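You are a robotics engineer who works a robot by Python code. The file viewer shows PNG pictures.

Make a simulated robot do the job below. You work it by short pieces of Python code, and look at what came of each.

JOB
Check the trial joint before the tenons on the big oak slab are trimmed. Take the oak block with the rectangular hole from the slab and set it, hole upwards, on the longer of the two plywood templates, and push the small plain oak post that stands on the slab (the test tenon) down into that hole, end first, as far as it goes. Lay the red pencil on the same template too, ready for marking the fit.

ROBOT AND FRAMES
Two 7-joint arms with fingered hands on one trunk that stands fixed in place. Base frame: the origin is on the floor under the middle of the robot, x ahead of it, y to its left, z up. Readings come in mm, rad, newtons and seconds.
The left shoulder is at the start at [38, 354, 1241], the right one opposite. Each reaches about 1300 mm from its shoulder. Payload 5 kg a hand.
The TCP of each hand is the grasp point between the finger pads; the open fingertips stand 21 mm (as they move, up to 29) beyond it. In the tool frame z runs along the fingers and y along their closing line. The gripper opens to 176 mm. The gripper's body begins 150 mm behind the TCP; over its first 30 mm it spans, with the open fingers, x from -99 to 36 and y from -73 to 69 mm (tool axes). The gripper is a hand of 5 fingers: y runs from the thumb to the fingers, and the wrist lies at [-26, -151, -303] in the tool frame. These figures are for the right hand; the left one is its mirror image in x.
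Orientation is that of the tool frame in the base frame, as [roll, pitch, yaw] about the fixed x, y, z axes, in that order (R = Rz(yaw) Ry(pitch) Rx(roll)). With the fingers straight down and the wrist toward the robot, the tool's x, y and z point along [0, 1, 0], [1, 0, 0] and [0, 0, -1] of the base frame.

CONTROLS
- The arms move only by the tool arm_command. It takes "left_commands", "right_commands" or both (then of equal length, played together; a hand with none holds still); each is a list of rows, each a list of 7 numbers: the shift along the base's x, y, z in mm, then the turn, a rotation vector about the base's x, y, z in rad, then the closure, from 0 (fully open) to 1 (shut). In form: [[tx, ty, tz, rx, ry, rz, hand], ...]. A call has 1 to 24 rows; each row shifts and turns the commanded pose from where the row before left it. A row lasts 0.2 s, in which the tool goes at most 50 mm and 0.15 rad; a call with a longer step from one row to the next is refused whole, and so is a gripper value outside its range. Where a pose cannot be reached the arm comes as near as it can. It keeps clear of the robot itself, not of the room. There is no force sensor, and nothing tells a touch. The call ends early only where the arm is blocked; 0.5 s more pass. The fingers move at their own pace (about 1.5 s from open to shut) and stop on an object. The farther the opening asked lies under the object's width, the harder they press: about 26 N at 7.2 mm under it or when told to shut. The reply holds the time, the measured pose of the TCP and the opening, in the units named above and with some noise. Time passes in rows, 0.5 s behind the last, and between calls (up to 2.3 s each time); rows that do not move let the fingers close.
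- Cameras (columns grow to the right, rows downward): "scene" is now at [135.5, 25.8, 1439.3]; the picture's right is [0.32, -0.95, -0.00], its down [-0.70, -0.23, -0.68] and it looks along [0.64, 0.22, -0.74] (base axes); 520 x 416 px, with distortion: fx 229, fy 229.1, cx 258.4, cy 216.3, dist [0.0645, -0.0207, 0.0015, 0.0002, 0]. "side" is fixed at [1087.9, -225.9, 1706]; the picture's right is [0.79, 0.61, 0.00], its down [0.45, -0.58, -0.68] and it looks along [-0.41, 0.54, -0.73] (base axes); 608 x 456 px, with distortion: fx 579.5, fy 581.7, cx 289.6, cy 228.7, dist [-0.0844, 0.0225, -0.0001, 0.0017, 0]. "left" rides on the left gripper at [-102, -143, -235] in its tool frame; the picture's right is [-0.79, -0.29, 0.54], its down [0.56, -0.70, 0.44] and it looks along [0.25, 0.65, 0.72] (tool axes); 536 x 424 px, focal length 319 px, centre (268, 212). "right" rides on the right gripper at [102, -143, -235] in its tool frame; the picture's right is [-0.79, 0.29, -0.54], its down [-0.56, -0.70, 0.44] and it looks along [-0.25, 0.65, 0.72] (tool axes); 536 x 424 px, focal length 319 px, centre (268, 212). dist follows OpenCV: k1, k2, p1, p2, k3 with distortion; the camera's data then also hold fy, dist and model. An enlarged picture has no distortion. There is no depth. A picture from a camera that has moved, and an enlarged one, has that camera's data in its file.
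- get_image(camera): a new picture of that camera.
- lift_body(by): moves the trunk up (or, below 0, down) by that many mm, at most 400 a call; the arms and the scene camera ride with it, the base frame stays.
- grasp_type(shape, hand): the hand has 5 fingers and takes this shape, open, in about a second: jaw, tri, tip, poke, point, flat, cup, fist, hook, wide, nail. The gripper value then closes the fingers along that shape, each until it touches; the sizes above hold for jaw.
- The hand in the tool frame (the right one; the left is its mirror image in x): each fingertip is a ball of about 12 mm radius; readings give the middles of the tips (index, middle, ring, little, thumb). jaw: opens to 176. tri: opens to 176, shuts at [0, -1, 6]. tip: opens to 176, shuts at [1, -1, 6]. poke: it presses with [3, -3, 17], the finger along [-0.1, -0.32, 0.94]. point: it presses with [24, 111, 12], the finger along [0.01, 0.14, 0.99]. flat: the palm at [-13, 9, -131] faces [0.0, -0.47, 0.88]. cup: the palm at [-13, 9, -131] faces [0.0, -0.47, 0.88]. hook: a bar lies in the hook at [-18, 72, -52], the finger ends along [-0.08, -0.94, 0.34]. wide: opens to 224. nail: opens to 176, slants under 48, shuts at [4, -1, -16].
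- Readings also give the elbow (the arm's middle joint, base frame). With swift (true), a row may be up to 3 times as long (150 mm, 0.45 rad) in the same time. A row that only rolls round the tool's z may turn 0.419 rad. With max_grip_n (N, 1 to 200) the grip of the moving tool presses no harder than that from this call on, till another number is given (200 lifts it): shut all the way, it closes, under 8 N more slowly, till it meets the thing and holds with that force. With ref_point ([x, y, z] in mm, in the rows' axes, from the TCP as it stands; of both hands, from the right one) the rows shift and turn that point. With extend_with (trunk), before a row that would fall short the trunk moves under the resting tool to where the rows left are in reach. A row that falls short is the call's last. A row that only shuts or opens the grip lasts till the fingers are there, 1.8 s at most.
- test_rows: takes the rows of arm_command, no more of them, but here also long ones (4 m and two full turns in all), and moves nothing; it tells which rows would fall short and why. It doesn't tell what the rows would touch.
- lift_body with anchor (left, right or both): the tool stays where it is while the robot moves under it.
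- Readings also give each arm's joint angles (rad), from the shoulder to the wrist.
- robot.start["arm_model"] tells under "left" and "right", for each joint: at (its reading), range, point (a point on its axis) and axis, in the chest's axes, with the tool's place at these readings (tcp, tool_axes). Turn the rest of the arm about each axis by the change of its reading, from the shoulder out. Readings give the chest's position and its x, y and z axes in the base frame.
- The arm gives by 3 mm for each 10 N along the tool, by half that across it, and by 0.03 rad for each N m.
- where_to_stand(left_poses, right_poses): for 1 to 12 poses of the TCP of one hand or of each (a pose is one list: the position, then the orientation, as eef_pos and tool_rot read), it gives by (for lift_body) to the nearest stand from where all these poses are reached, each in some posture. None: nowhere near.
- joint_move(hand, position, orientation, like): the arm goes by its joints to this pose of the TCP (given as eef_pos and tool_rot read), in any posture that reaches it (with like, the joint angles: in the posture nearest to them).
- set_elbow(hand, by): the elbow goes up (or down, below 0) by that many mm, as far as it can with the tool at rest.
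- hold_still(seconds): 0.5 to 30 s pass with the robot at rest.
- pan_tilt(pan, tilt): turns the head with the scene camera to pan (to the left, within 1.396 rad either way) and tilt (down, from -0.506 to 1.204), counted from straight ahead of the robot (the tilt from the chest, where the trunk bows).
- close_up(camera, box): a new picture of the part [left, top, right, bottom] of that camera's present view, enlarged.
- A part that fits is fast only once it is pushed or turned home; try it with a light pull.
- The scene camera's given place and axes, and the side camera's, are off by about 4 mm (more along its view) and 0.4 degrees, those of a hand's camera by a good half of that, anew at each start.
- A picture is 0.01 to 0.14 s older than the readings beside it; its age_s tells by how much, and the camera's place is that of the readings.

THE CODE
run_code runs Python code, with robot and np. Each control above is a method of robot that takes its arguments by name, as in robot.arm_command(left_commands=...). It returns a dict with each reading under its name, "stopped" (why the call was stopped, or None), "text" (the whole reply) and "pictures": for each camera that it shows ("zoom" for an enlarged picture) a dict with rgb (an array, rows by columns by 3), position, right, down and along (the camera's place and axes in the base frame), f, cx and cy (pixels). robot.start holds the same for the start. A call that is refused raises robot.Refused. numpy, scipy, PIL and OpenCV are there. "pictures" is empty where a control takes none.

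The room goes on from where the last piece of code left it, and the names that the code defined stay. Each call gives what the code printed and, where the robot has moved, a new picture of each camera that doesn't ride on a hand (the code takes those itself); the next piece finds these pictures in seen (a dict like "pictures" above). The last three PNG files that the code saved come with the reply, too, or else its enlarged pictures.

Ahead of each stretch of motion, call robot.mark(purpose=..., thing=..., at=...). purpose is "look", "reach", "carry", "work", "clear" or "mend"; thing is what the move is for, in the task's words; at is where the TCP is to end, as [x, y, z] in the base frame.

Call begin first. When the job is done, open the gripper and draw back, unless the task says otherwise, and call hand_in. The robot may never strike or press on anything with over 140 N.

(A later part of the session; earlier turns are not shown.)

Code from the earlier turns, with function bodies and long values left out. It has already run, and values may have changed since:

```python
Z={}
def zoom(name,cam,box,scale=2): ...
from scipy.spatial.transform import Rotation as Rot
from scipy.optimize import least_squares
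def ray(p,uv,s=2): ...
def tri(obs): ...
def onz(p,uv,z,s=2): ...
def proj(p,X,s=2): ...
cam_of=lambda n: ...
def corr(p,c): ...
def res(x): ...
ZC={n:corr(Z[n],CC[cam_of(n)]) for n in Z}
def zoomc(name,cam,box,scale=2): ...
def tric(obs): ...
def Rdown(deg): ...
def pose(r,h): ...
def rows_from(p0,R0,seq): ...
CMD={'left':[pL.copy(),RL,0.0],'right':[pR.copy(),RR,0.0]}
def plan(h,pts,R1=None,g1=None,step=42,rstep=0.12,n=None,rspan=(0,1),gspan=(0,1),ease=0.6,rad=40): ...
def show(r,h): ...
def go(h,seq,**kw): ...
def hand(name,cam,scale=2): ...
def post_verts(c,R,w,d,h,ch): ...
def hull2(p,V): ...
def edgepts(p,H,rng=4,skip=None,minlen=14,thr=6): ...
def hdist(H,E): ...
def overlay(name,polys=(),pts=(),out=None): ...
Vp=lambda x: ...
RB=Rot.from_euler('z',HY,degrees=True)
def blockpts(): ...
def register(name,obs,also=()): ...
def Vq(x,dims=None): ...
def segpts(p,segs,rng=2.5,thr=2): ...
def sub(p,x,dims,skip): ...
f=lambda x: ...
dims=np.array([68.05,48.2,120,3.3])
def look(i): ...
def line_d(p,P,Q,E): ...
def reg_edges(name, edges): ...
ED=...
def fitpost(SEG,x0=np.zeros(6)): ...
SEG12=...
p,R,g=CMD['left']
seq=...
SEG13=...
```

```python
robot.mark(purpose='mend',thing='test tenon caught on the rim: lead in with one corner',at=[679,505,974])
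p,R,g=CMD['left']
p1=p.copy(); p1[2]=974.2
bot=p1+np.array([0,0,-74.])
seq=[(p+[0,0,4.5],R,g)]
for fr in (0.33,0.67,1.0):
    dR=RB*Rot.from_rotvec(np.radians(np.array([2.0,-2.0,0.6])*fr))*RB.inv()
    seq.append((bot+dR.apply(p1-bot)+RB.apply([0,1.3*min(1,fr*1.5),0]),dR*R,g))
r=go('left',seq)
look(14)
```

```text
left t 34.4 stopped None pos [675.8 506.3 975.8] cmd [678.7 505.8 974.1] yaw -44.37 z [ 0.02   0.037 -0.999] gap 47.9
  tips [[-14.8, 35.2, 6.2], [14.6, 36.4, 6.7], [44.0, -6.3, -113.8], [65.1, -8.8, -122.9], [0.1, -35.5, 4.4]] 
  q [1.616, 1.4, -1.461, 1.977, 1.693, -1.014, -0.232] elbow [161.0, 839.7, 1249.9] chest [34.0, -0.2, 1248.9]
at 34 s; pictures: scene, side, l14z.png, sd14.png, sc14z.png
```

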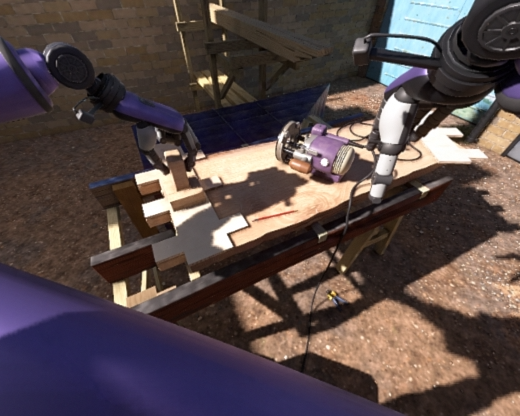

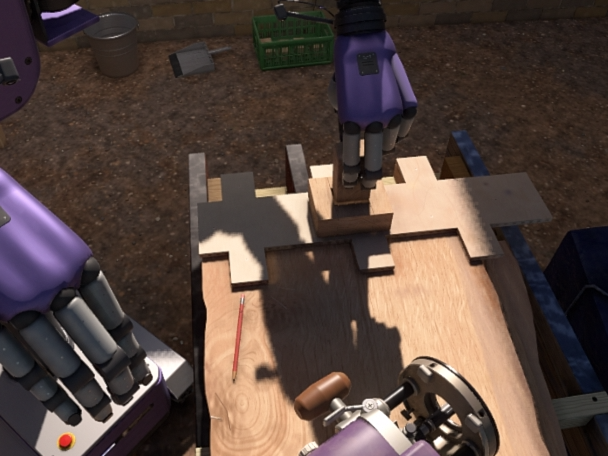

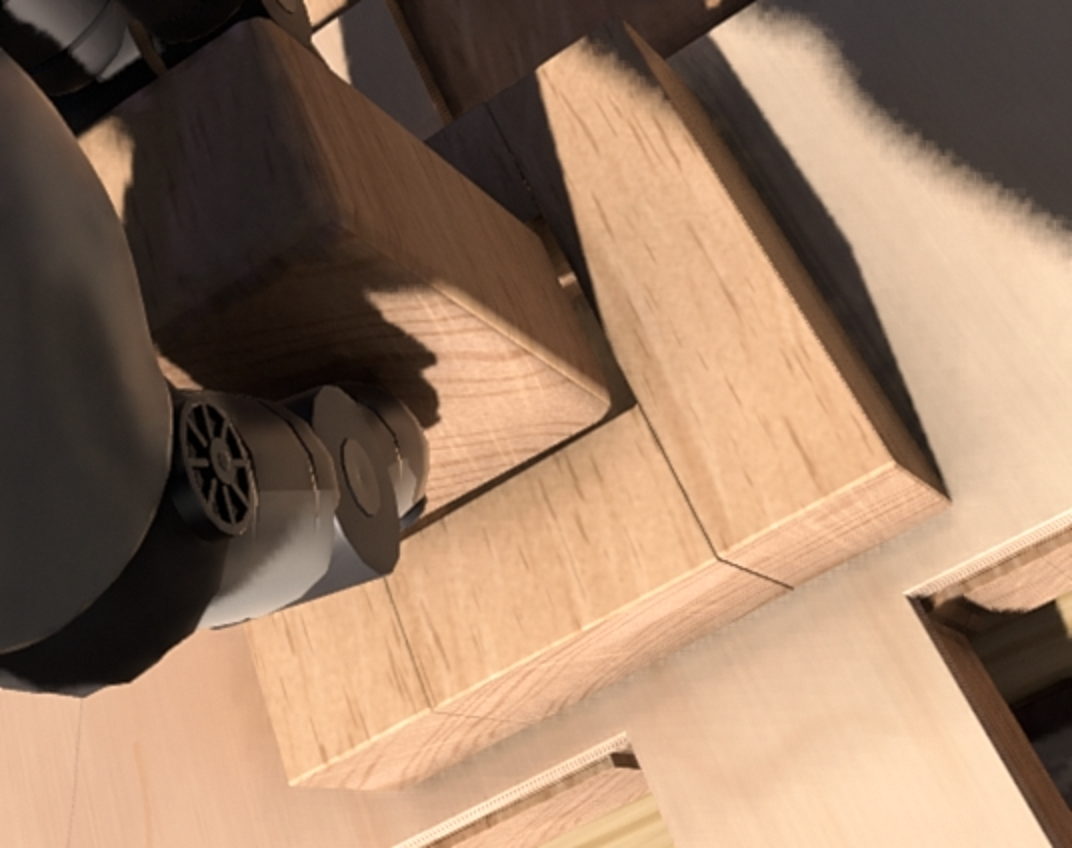

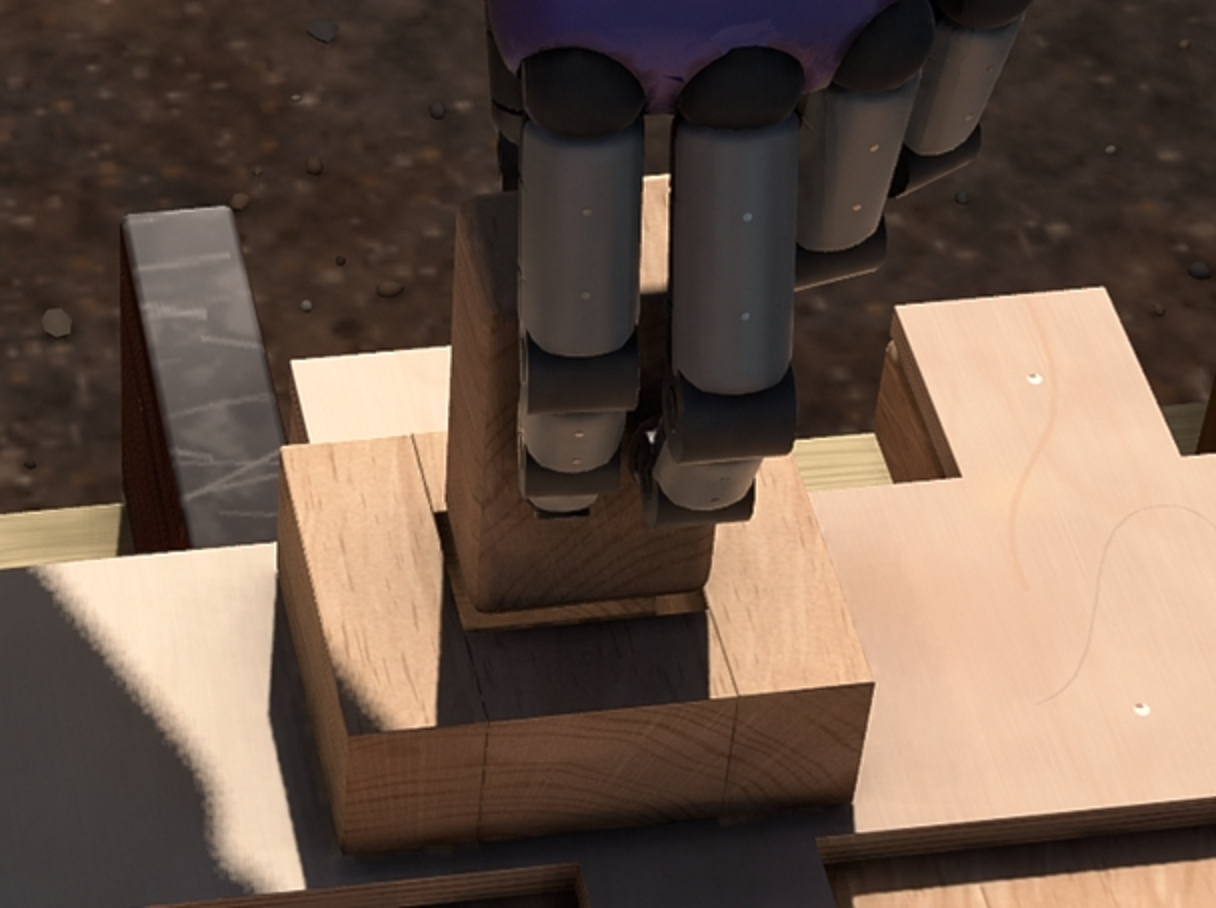

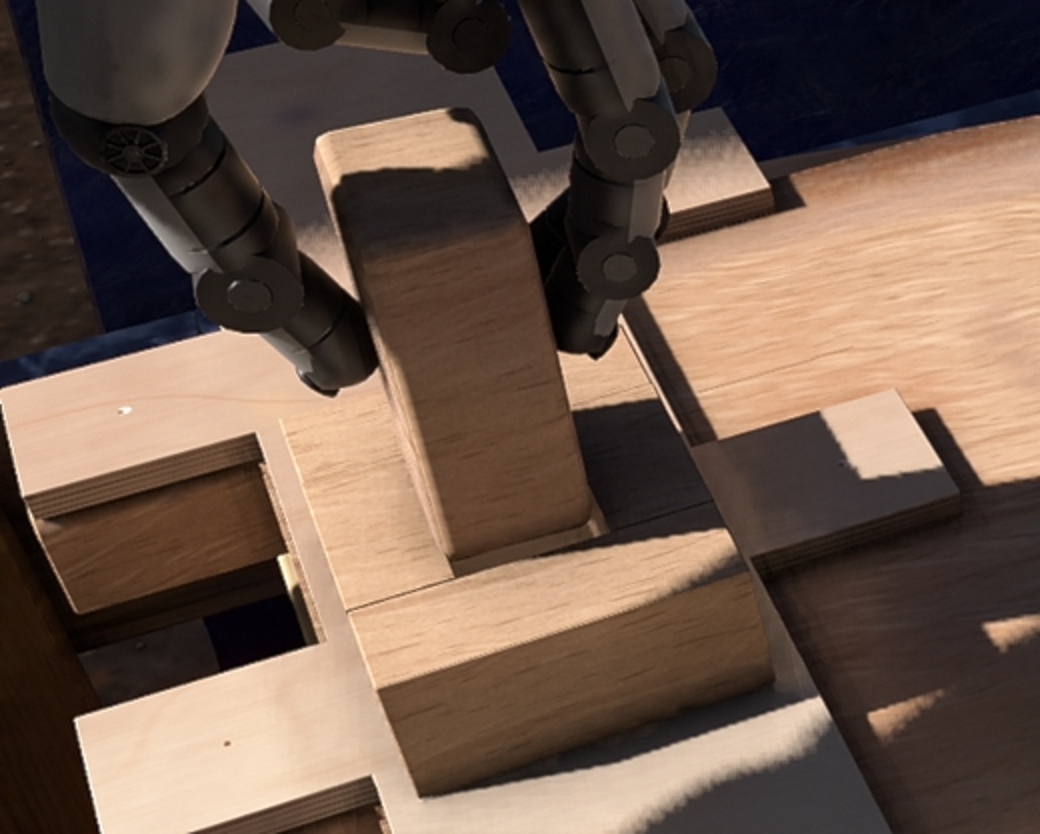

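```python
ZC['sd14']=dict(ZC['sd11'],rgb=Z['sd14']['rgb'])
register('sc14z',dict(A=(377,690),B=(749,570),C=(621,325),D=(280,419),a=(455,577),b=(610,533),sa=(348,610),A0=(419,797),B0=(774,682)))
register('l14z',dict(A=(895,461),B=(622,19),D=(290,784),a=(637,405),sa=(720,559),sd=(432,707),A0=(951,501)))
reg_edges('sd14',ED['sd']); reg_edges('sc14z',ED['sc'][:3]+ED['sc'][4:]); reg_edges('l14z',ED['l'])
SEG14={'sd14':[((456,235),(446,495)),((474,197),(512,193)),((646,177),(664,175)),((713,535),(710,575)),((494,611),(690,589))],
'sc14z':[((331,132),(436,109)),((317,170),(337,230)),((384,385),(398,430)),((482,125),(518,200)),((558,362),(588,500)),((465,557),(578,526))],
'l14z':[((110,112),(235,25)),((330,75),(528,229)),((547,260),(601,375)),((435,514),(590,426))]}
x14=fitpost(SEG14,np.array([2,2,2,3,-2.5,0.]))
def corners(x,w=69,d=49):
    R=Rot.from_rotvec(np.radians(x[3:6]))
    return {k:(x[:3]+R.apply([su*w/2,sw*d/2,0])).round(1) for k,(su,sw) in dict(a=(-1,1),b=(-1,-1),c=(1,-1),d=(1,1)).items()}
print(corners(x14))
```

```text
sc14z [-0.683  0.71  -1.248  0.     0.     0.001] {'A': [-1.3, -1.4], 'B': [-0.7, 2.0], 'C': [-0.8, -0.8], 'D': [0.6, -0.4], 'a': [0.9, 1.9], 'b': [0.8, -1.0], 'sa': [0.5, 1.4], 'A0': [-0.3, -0.2], 'B0': [0.1, -1.4]}
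l14z [-0.94   0.564 -1.187 -0.004  0.001 -0.002] {'A': [-0.1, 2.1], 'B': [-3.4, -2.1], 'D': [0.0, -0.7], 'a': [3.3, -0.4], 'sa': [-1.9, -2.3], 'sd': [2.1, 0.1], 'A0': [-0.2, 3.1]}
sd14 [('AB', 26, -0.03), ('Asa', 14, -0.11), ('scC', 14, 0.05), ('CD', 27, 0.06), ('Bsb', 8, -0.6), ('bc', 6, 0.58)]
sc14z [('AB', 33, 0.02), ('AD', 21, 0.14), ('ab', 8, -0.23), ('BC', 15, -0.4)]
l14z [('AB', 36, -0.02), ('AD', 66, -0.01), ('ad', 27, 0.54), ('ab', 6, 0.07), ('BC', 17, -0.29)]
['sd14', 'sc14z'] [ 1.94  1.71  2.14  2.26 -1.78 -0.39] 0.33
['sd14', 'l14z'] [ 1.79  2.11  2.64  2.94 -1.7  -0.84] 0.25
['sc14z', 'l14z'] [ 1.75  1.96  1.99  3.02 -1.55 -0.54] 0.32
['sd14', 'sc14z', 'l14z'] [ 1.76  2.02  2.4   2.84 -1.69 -0.58] 0.32
[  0.82   1.88   2.79   2.51  -1.68  -0.54  65.86  48.38 119.45   2.71] 0.32
{'a': array([-32.5,  26.9,   2.6]), 'b': array([-33. , -22.1,   0.2]), 'c': array([ 36. , -22.8,   2.2]), 'd': array([36.5, 26.1,  4.6])}
at 34 s; pictures: sd14_o.png, sc14z_o.png, l14z_o.png
```

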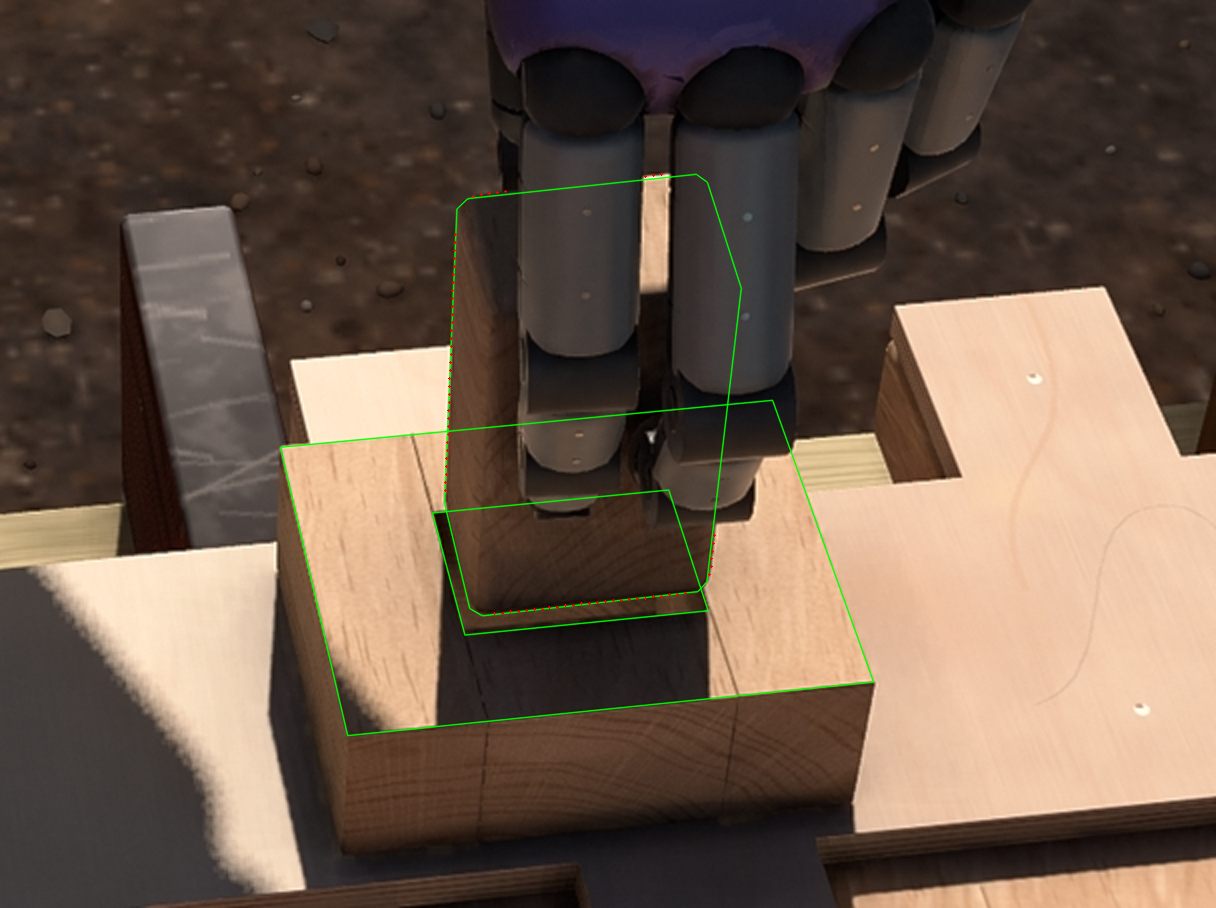

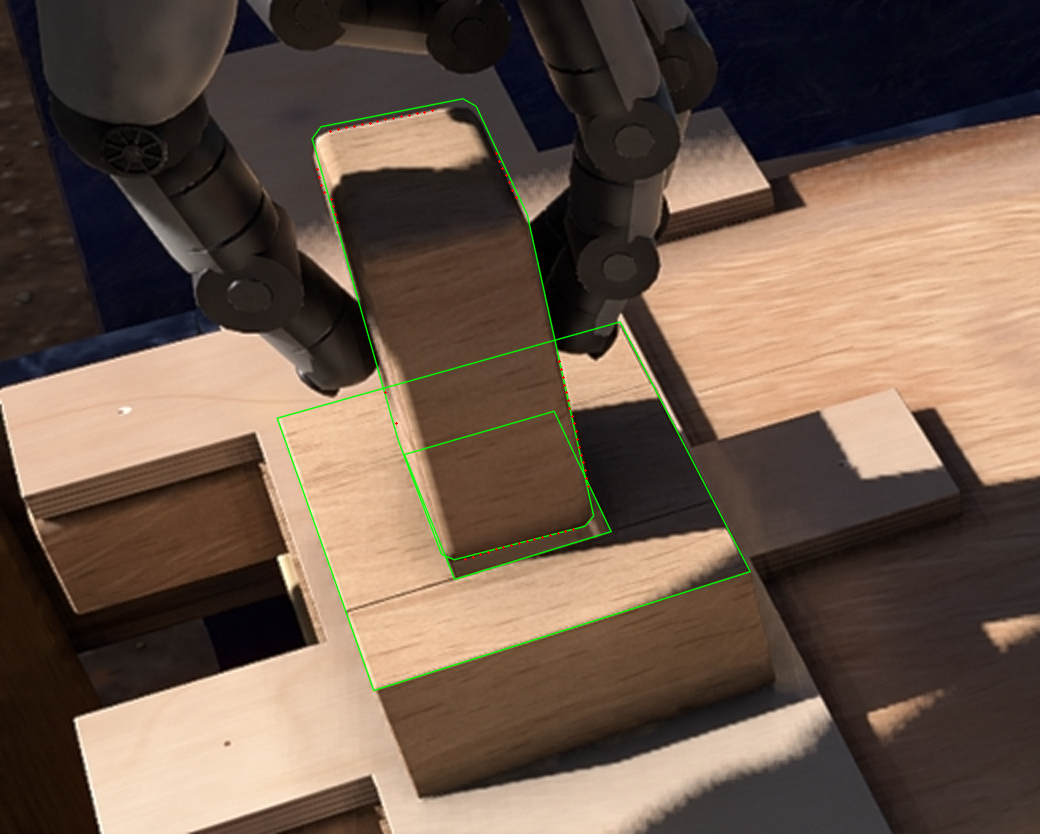

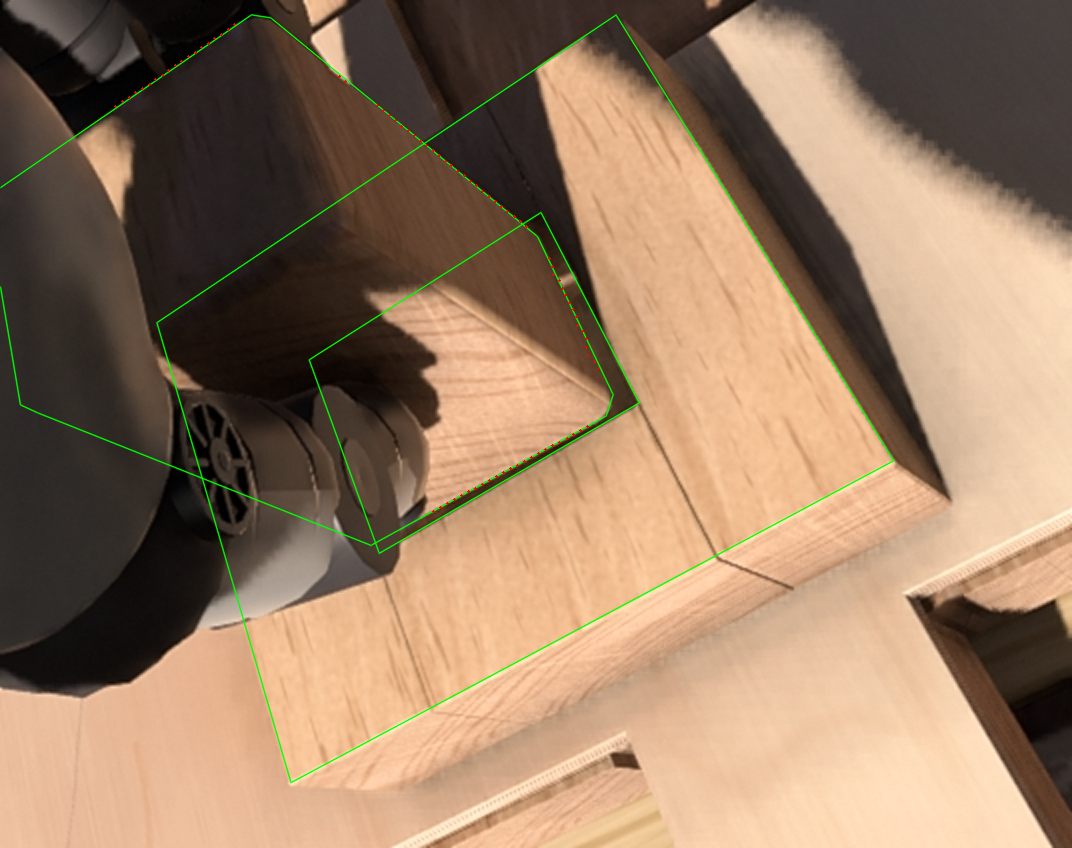

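```python
robot.mark(purpose='work',thing='push the test tenon into the hole of the oak block',at=[679,506,922])
p,R,g=CMD['left']
bot=p+R.apply([0,0,74.])
def rel(d,rot):
    dR=RB*Rot.from_rotvec(np.radians(rot))*RB.inv()
    return (bot+dR.apply(p-bot)+RB.apply(d),dR*R,g)
rot=np.array([0,-0.6,0.5])
seq=[rel([0,0,-1.8],rot*0.6),rel([0,0,-3.2],rot),rel([-1.0,-1.1,-3.6],rot),rel([-2.1,-2.2,-3.8],rot),rel([-3.2,-3.3,-4.0],rot),rel([-3.2,-3.3,-5.5],rot),rel([-3.1,-3.2,-7.5],rot),rel([-3.0,-3.0,-9.5],rot)]
r=go('left',seq)
look(15)
```

```text
left t 36.1 stopped None pos [677.1 503.2 971.9] cmd [678.2 501.  964.6] yaw -43.71 z [ 0.022  0.05  -0.999] gap 49.0
  tips [[-16.7, 34.9, 6.2], [14.6, 36.4, 6.7], [44.0, -6.3, -113.8], [65.1, -8.8, -122.9], [0.1, -35.5, 4.4]] 
  q [1.611, 1.393, -1.463, 1.99, 1.658, -1.012, -0.197] elbow [164.7, 840.3, 1250.2] chest [34.1, -0.2, 1248.9]
at 36 s; pictures: scene, side, l15z.png, sd15.png, sc15z.png
```

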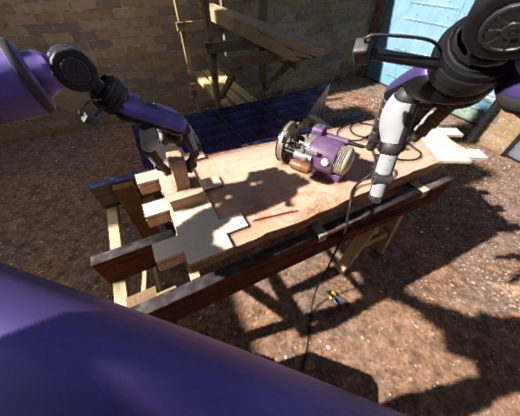

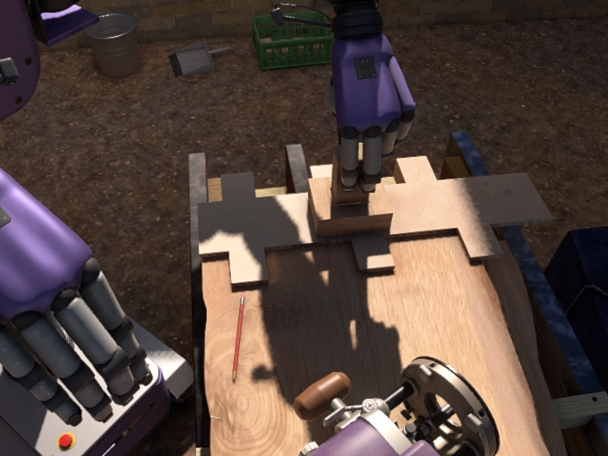

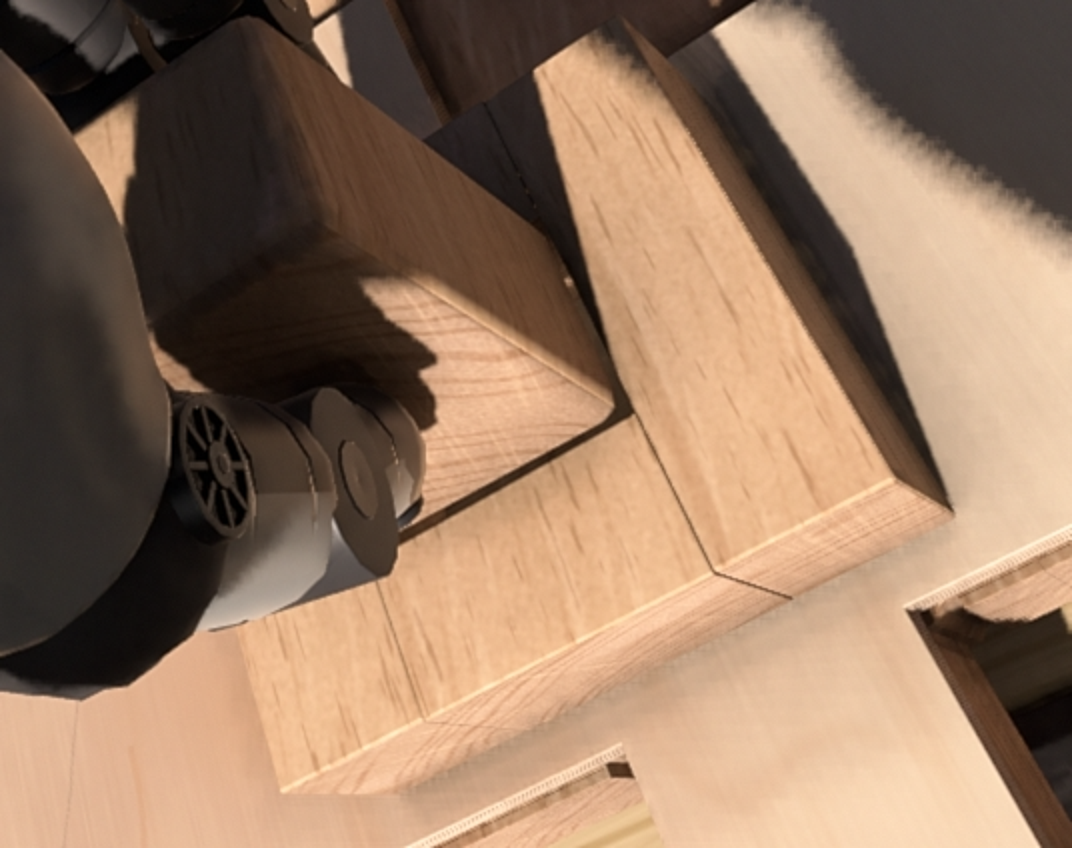

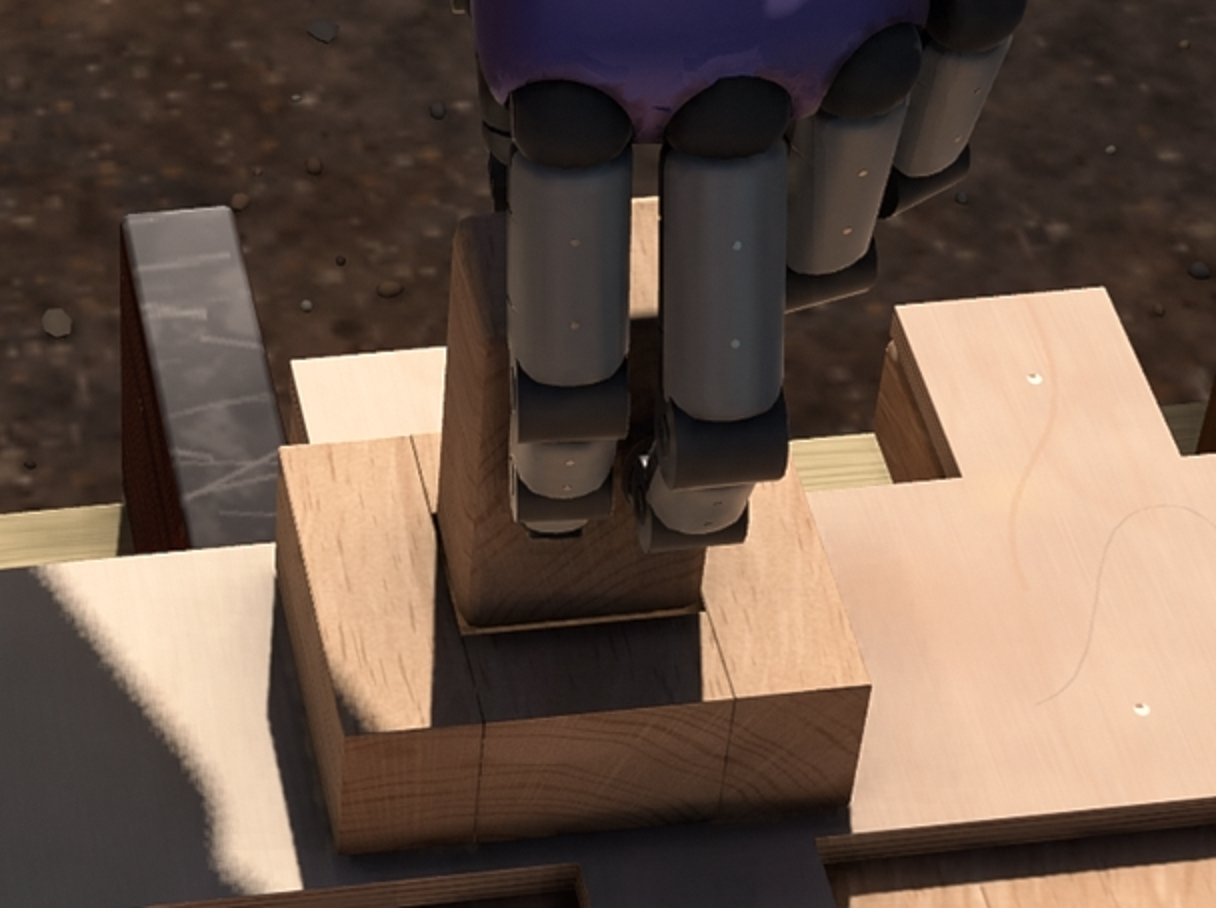

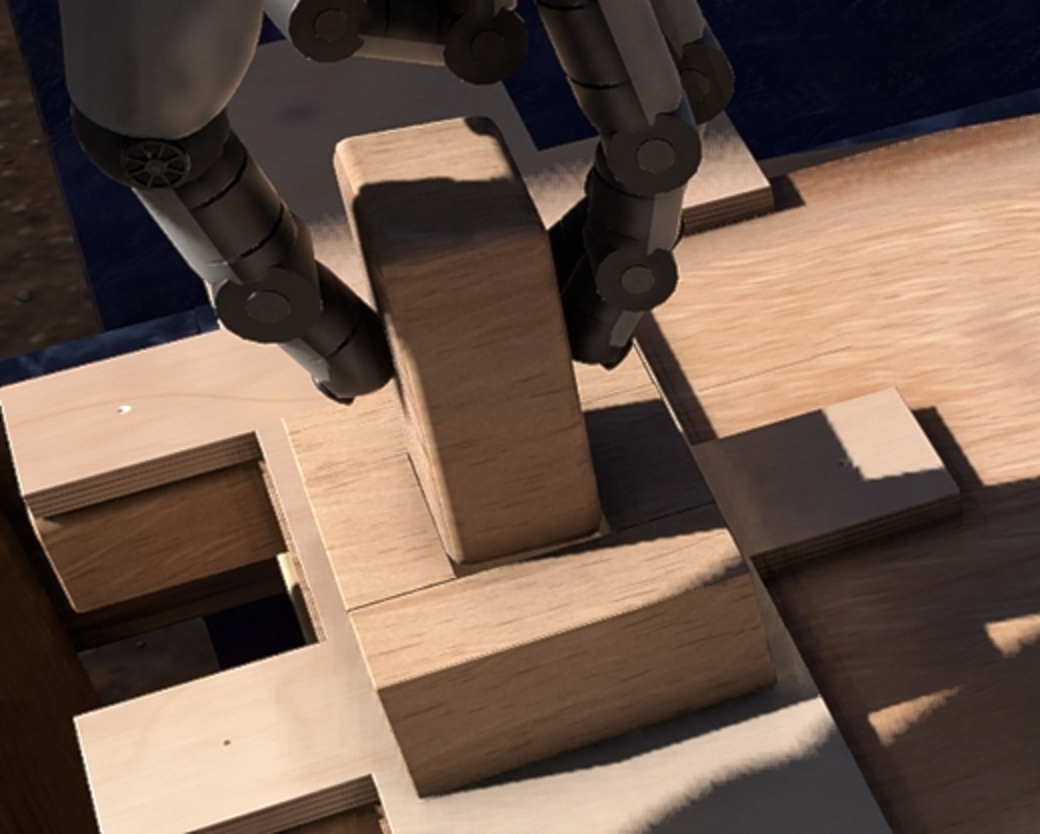

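```python
ZC['sd15']=dict(ZC['sd11'],rgb=Z['sd15']['rgb'])
register('sd15',dict(A=(279,448),B=(344,737),C=(871,685),sa=(410,435),sb=(483,721),sc=(734,698),c=(705,612),a=(434,513),b=(462,636)))
register('sc15z',dict(A=(377,690),B=(749,570),D=(282,418),a=(456,577),b=(610,533),sa=(349,610),A0=(419,797),B0=(775,683)))
register('l15z',dict(A=(894,476),B=(619,16),D=(282,793),a=(634,415),sa=(715,572),sd=(425,718),A0=(954,513)))
reg_edges('sd15',ED['sd']); reg_edges('sc15z',ED['sc'][:3]+ED['sc'][4:]); reg_edges('l15z',ED['l'])
SEG15={'sd15':[((452,252),(439,500)),((472,217),(502,214)),((636,199),(656,197)),((704,555),(701,590)),((484,625),(680,606))],
'sc15z':[((350,139),(455,118)),((337,172),(355,228)),((398,395),(408,435)),((503,135),(538,210)),((576,370),(598,505)),((474,563),(584,537))],
'l15z':[((105,112),(230,25)),((325,70),(530,226)),((550,256),(606,375)),((430,520),(596,426))]}
x15=fitpost(SEG15,np.array([0,0,-1,4,-2.5,0.]))
print(corners(x15))
zoomc('l15y','left',[290,255,380,345]); zoomc('sd15y','side',[305,160,405,235]); zoomc('sc15y','scene',[160,165,210,205])
```

```text
sd15 [ 0.88   0.762  0.098  0.001 -0.002  0.003] {'A': [0.1, -0.8], 'B': [0.6, -1.2], 'C': [0.0, -0.4], 'sa': [0.3, 0.3], 'sb': [2.0, 1.2], 'sc': [-0.9, 0.0], 'c': [0.8, 0.6], 'a': [-3.3, 0.6], 'b': [0.5, -0.2]}
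sc15z [ 0.058  0.477 -0.781 -0.     0.001  0.002] {'A': [-0.9, -1.5], 'B': [-0.2, 2.3], 'D': [-0.5, 0.1], 'a': [0.5, 1.7], 'b': [1.4, -1.0], 'sa': [0.0, 1.2], 'A0': [0.0, -0.4], 'B0': [-0.4, -2.3]}
l15z [-1.249  0.674 -3.146 -0.001  0.001  0.001] {'A': [0.5, 1.9], 'B': [-1.9, -0.4], 'D': [-0.3, -0.3], 'a': [2.3, -1.2], 'sa': [-1.0, -1.4], 'sd': [1.4, 0.3], 'A0': [-0.9, 1.1]}
sd15 [('AB', 26, 0.01), ('Asa', 14, -0.19), ('scC', 14, 0.02), ('CD', 27, 0.01), ('Bsb', 8, -0.48), ('bc', 25, 0.22)]
sc15z [('AB', 33, 0.02), ('AD', 21, 0.16), ('ab', 8, -0.25), ('BC', 15, -0.59)]
l15z [('AB', 37, -0.02), ('AD', 59, -0.2), ('ad', 27, 0.5), ('ab', 6, 0.05), ('BC', 18, -0.28)]
['sd15', 'sc15z'] [ 0.16  0.04 -0.77  3.46 -1.42 -0.54] 0.29
['sd15', 'l15z'] [ 0.36  0.79 -0.57  4.2  -1.35  0.1 ] 0.46
['sc15z', 'l15z'] [ 0.55  0.52 -1.06  3.94 -1.35 -0.18] 0.57
['sd15', 'sc15z', 'l15z'] [ 0.36  0.58 -0.84  3.86 -1.37 -0.02] 0.4
[ -0.28   0.52   0.17   3.8   -1.36   0.06  66.05  48.19 118.08   2.03] 0.4
{'a': array([-34.1,  25.1,  -0. ]), 'b': array([-34.1, -23.8,  -3.3]), 'c': array([ 34.9, -23.9,  -1.7]), 'd': array([34.8, 25. ,  1.6])}
at 36 s; pictures: l15y.png, sd15y.png, sc15y.png
```

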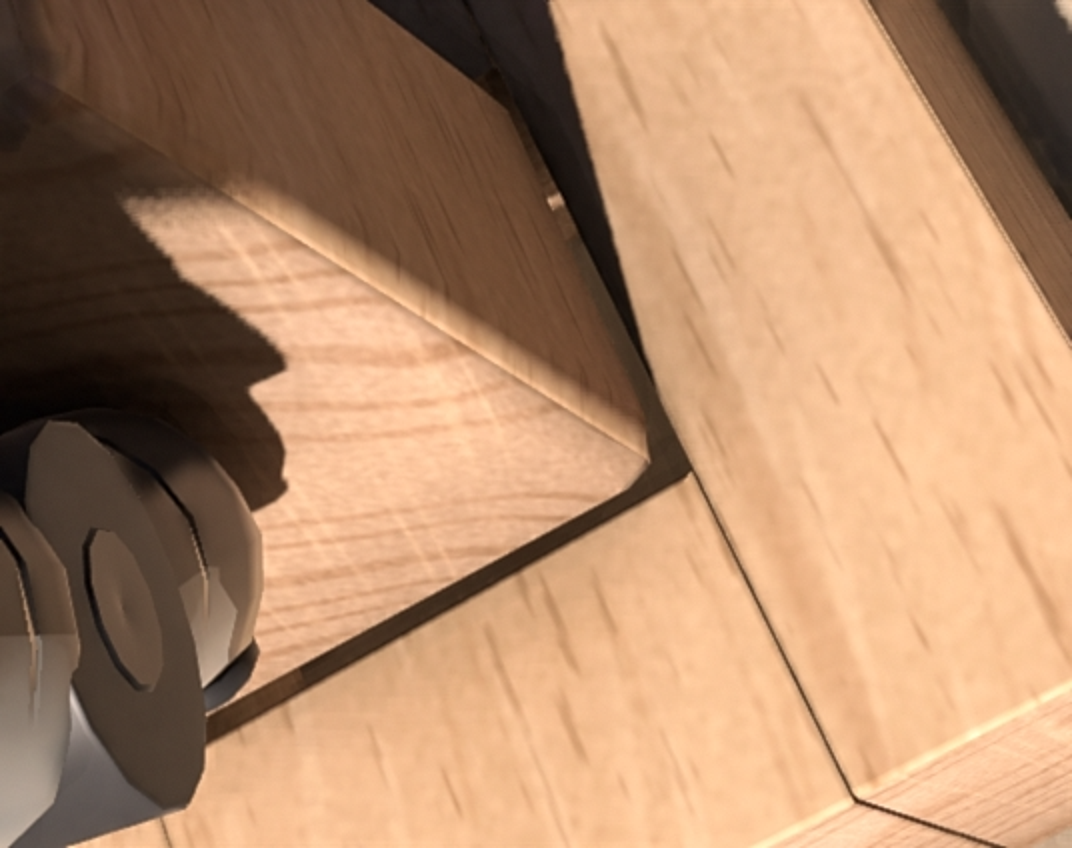

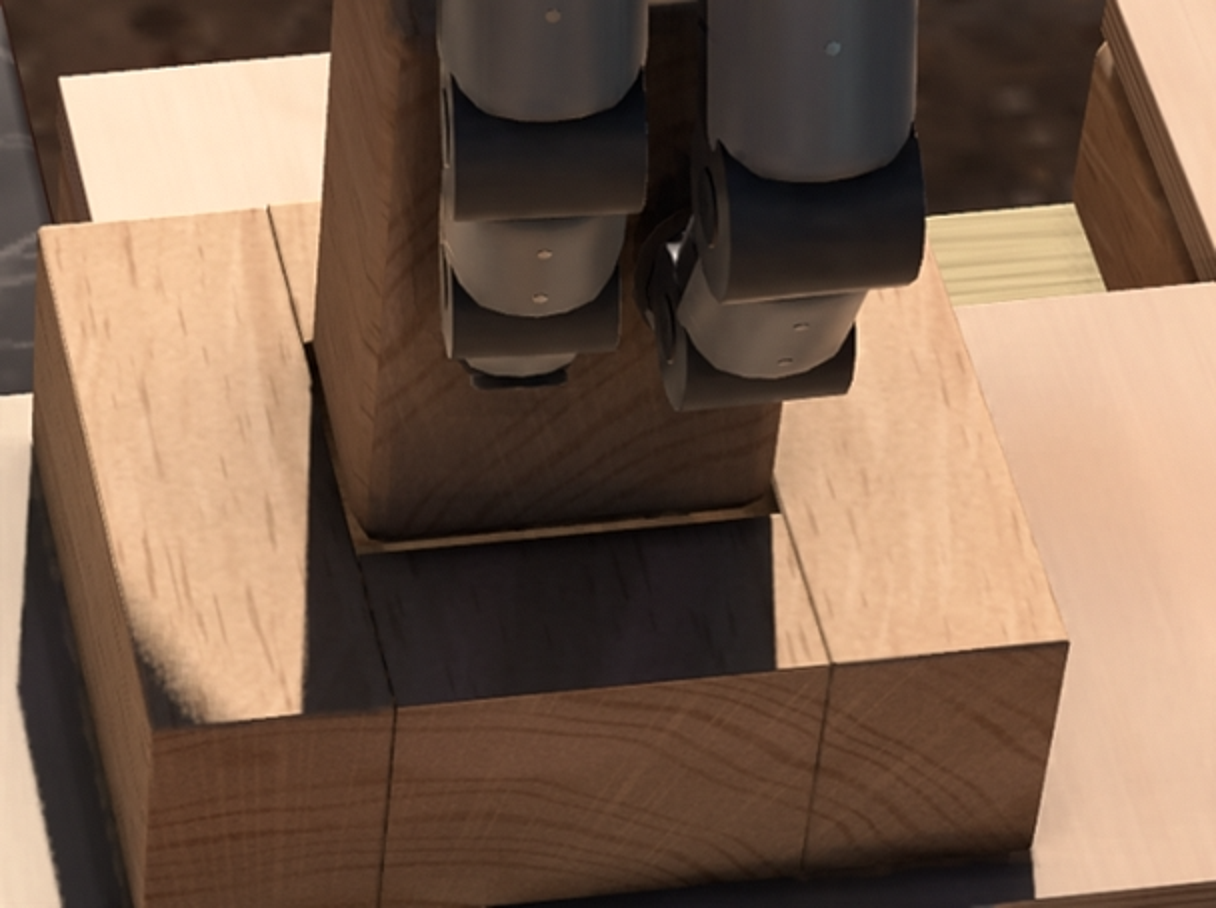

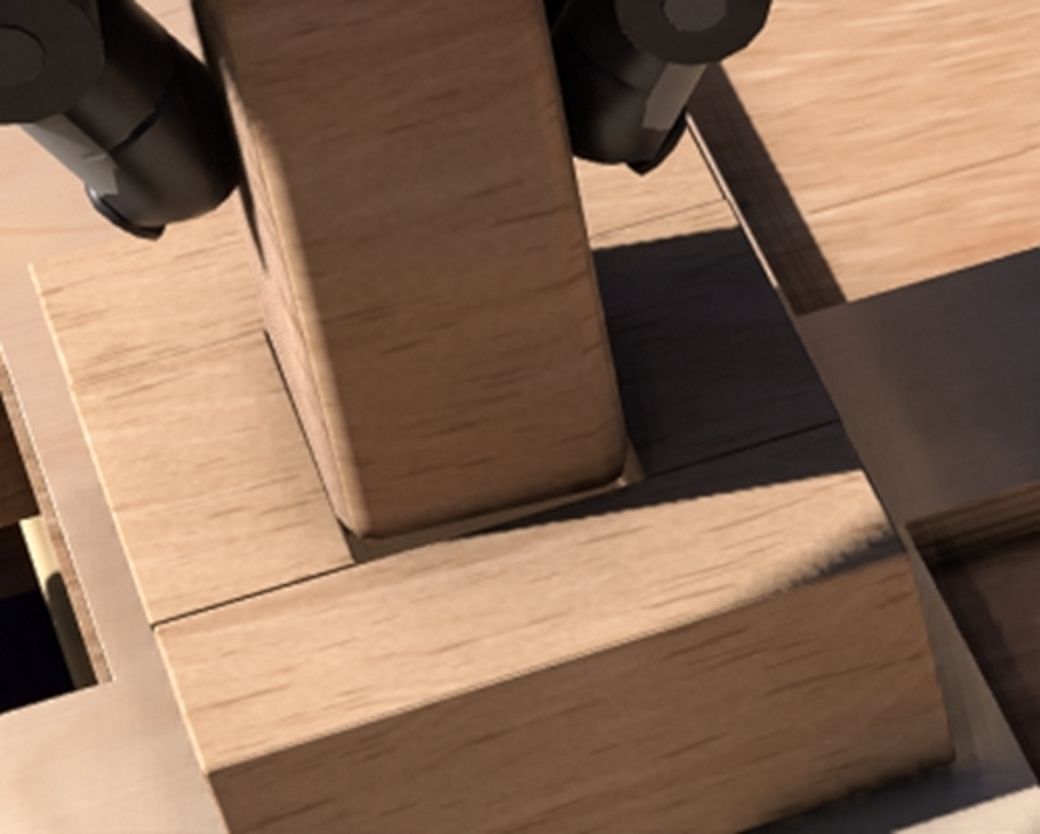

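```python
p,R,g=CMD['left']
bot=p+R.apply([0,0,74.])
seq=[rel([0.2,-0.2,5],[0,0,0]),rel([0.3,-0.6,6.9],[0,0,0]),rel([0.3,-1.4,6.9],[0,0,0]),rel([0.3,-2.1,6.9],[0,0,0]),rel([0.3,-2.1,6.0],[0,0,0]),rel([0.3,-2.1,4.5],[0,0,0]),
     rel([0.3,-2.1,2.5],[-0.3,0.15,0]),rel([0.3,-2.0,0.5],[-0.9,0.45,0]),rel([0.3,-1.8,-1.5],[-1.7,0.8,0])]
r=go('left',seq)
look(16)
```

```text
left t 38.4 stopped None pos [677.3 502.7 963.9] cmd [678.8 502.3 963.1] yaw -43.73 z [ 0.034  0.016 -0.999] gap 47.6
  tips [[-14.8, 34.2, 5.7], [15.5, 34.6, 5.8], [44.0, -6.3, -113.8], [65.1, -8.8, -122.9], [-1.3, -34.5, 5.9]] 
  q [1.592, 1.412, -1.445, 1.99, 1.691, -0.979, -0.225] elbow [150.8, 841.4, 1238.8] chest [35.1, -0.0, 1240.9]
at 38 s; pictures: scene, side, l16z.png, sd16.png, sc16z.png
```

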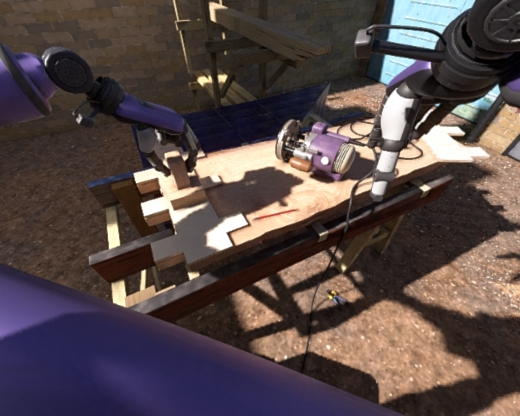

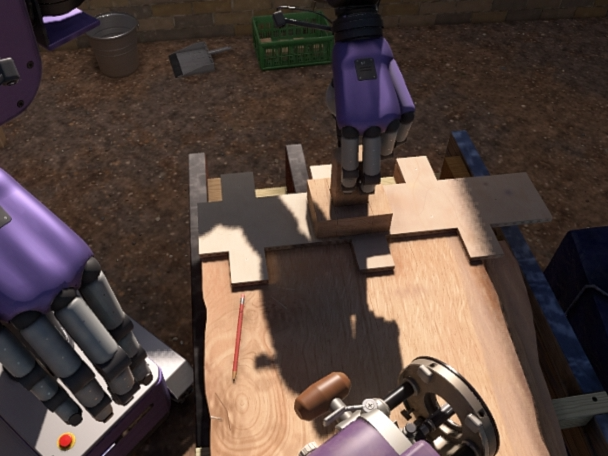

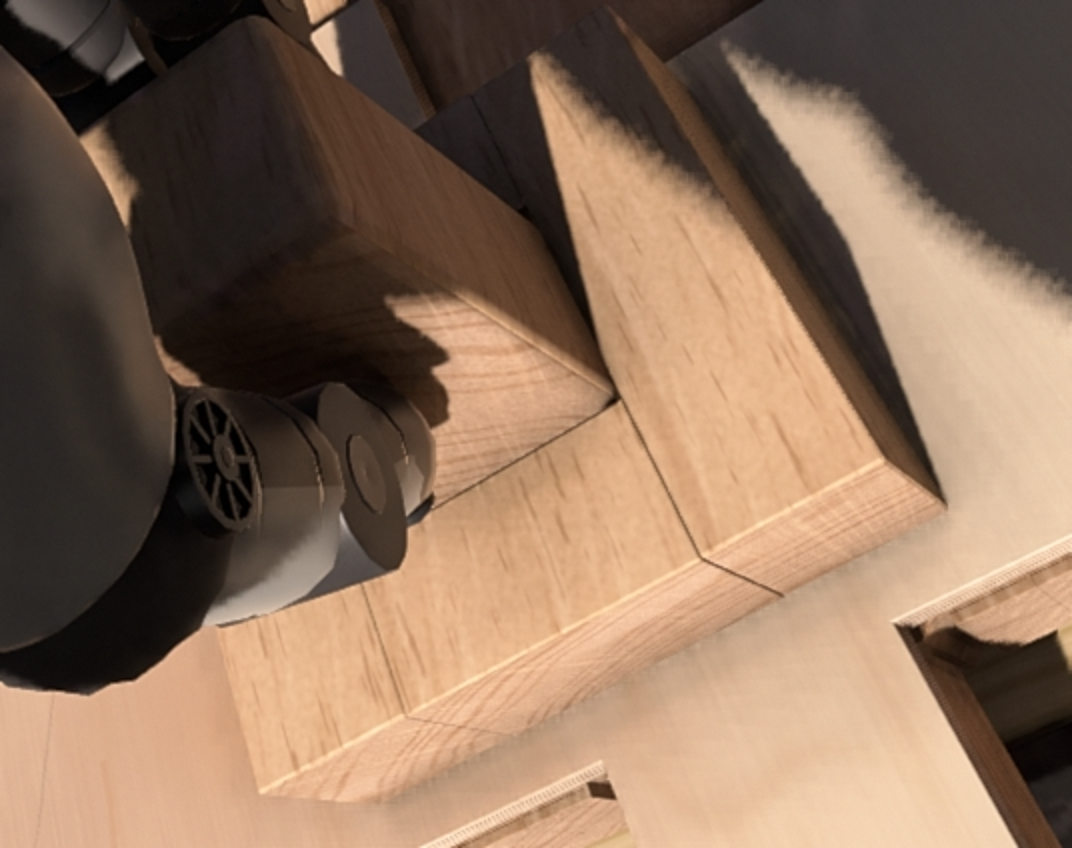

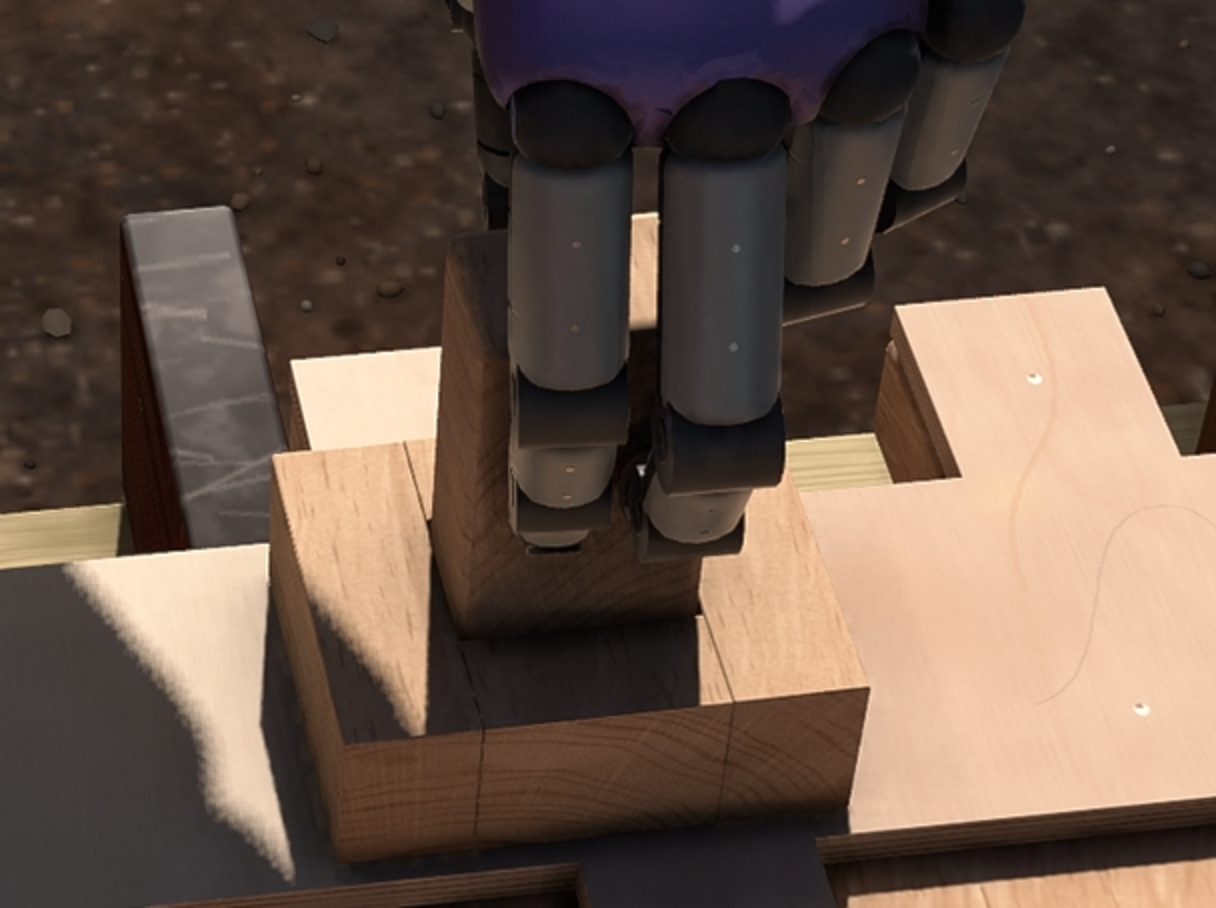

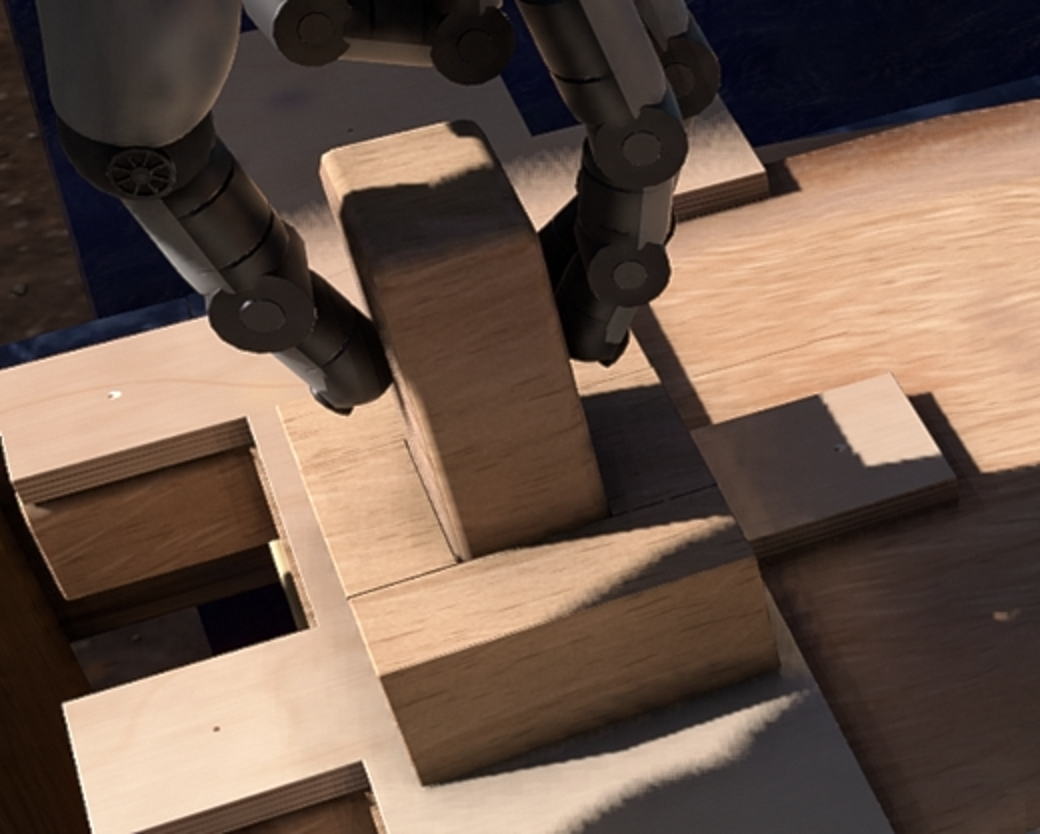

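```python
ZC['sd16']=dict(ZC['sd11'],rgb=Z['sd16']['rgb'])
register('sd16',dict(A=(273,454),B=(342,745),C=(869,687),sa=(404,441),sb=(483,728),sc=(733,703),c=(703,615),a=(429,520)))
register('sc16z',dict(A=(380,676),B=(752,555),D=(280,404),a=(458,563),b=(614,516),sa=(349,597),A0=(423,785),B0=(780,669)))
register('l16z',dict(A=(884,459),B=(607,6),D=(260,793),a=(621,399),sa=(702,557),sd=(405,715),A0=(946,506)))
SEG16={'sd16':[((444,275),(433,500)),((465,236),(502,232)),((636,215),(654,213)),((700,562),(698,595))],
'sc16z':[((337,149),(440,123)),((322,185),(343,240)),((400,400),(408,425)),((488,142),(528,218)),((571,370),(605,495))],
'l16z':[((110,112),(235,25)),((335,75),(520,210))]}
E={n:segpts(ZC[n],s_) for n,s_ in SEG16.items()}
f=lambda x: np.r_[np.concatenate([hdist(hull2(ZC[n],Vq(x,dims)),E[n]) for n in E]),x[:2]/0.15,x[5]/0.1]
s_=least_squares(f,np.array([0,0,-8,1,-1,0.]),loss='soft_l1',f_scale=0.5); print(s_.x.round(2),np.median(abs(s_.fun)).round(2))
```

```text
sd16 [-1.427  1.902 -0.716 -0.001  0.003 -0.004] {'A': [1.1, 0.6], 'B': [0.8, -1.6], 'C': [0.4, 0.1], 'sa': [1.3, 0.5], 'sb': [0.2, 0.4], 'sc': [-1.6, -1.2], 'c': [0.2, 1.4], 'a': [-2.4, -0.2]}
sc16z [-0.038  2.769 -0.719  0.004  0.004 -0.   ] {'A': [-2.2, -0.9], 'B': [0.9, 1.3], 'D': [1.2, 0.4], 'a': [0.3, 1.5], 'b': [0.1, 0.7], 'sa': [1.2, 0.6], 'A0': [-1.1, -0.6], 'B0': [-0.5, -2.9]}
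l16z [-1.736  5.435 -3.498  0.004  0.002 -0.012] {'A': [0.0, 1.3], 'B': [-1.8, -1.9], 'D': [-0.8, -1.0], 'a': [1.5, 1.5], 'sa': [-1.3, 0.6], 'sd': [2.4, -1.6], 'A0': [-0.1, 1.1]}
[-0.04 -0.2  -8.48  1.02 -0.69  0.61] 0.19
at 38 s; pictures: none, as the robot has not moved
```

```python
p,R,g=CMD['left']
bot=p+R.apply([0,0,70.])
rot=np.array([-1.0,0.75,0])
seq=[rel([0,0,-2],rot*0.5),rel([0,0,-5],rot)]+[rel([0,0,-d],rot) for d in [9,14,20,26,32,37,40.5,43,44.5]]
print(seq[-1][0])
robot.mark(purpose='work',thing='push the test tenon into the hole of the oak block',at=[float(v) for v in seq[-1][0]])
r=go('left',seq)
look(17)
```

```text
[678.604 503.764 918.61 ]
left t 40.7 stopped None pos [676.2 501.5 923. ] cmd [678.6 503.8 918.6] yaw -43.86 z [ 0.037 -0.007 -0.999] gap 48.1
  tips [[-14.8, 34.2, 5.7], [14.5, 36.8, 5.7], [44.0, -6.3, -113.8], [65.1, -8.8, -122.9], [-1.5, -34.7, 3.9]] 
  q [1.52, 1.422, -1.463, 1.983, 1.689, -0.888, -0.265] elbow [149.3, 840.5, 1232.4] chest [34.7, -0.2, 1241.0]
at 41 s; pictures: scene, side, l17z.png, sd17.png, sc17z.png
```

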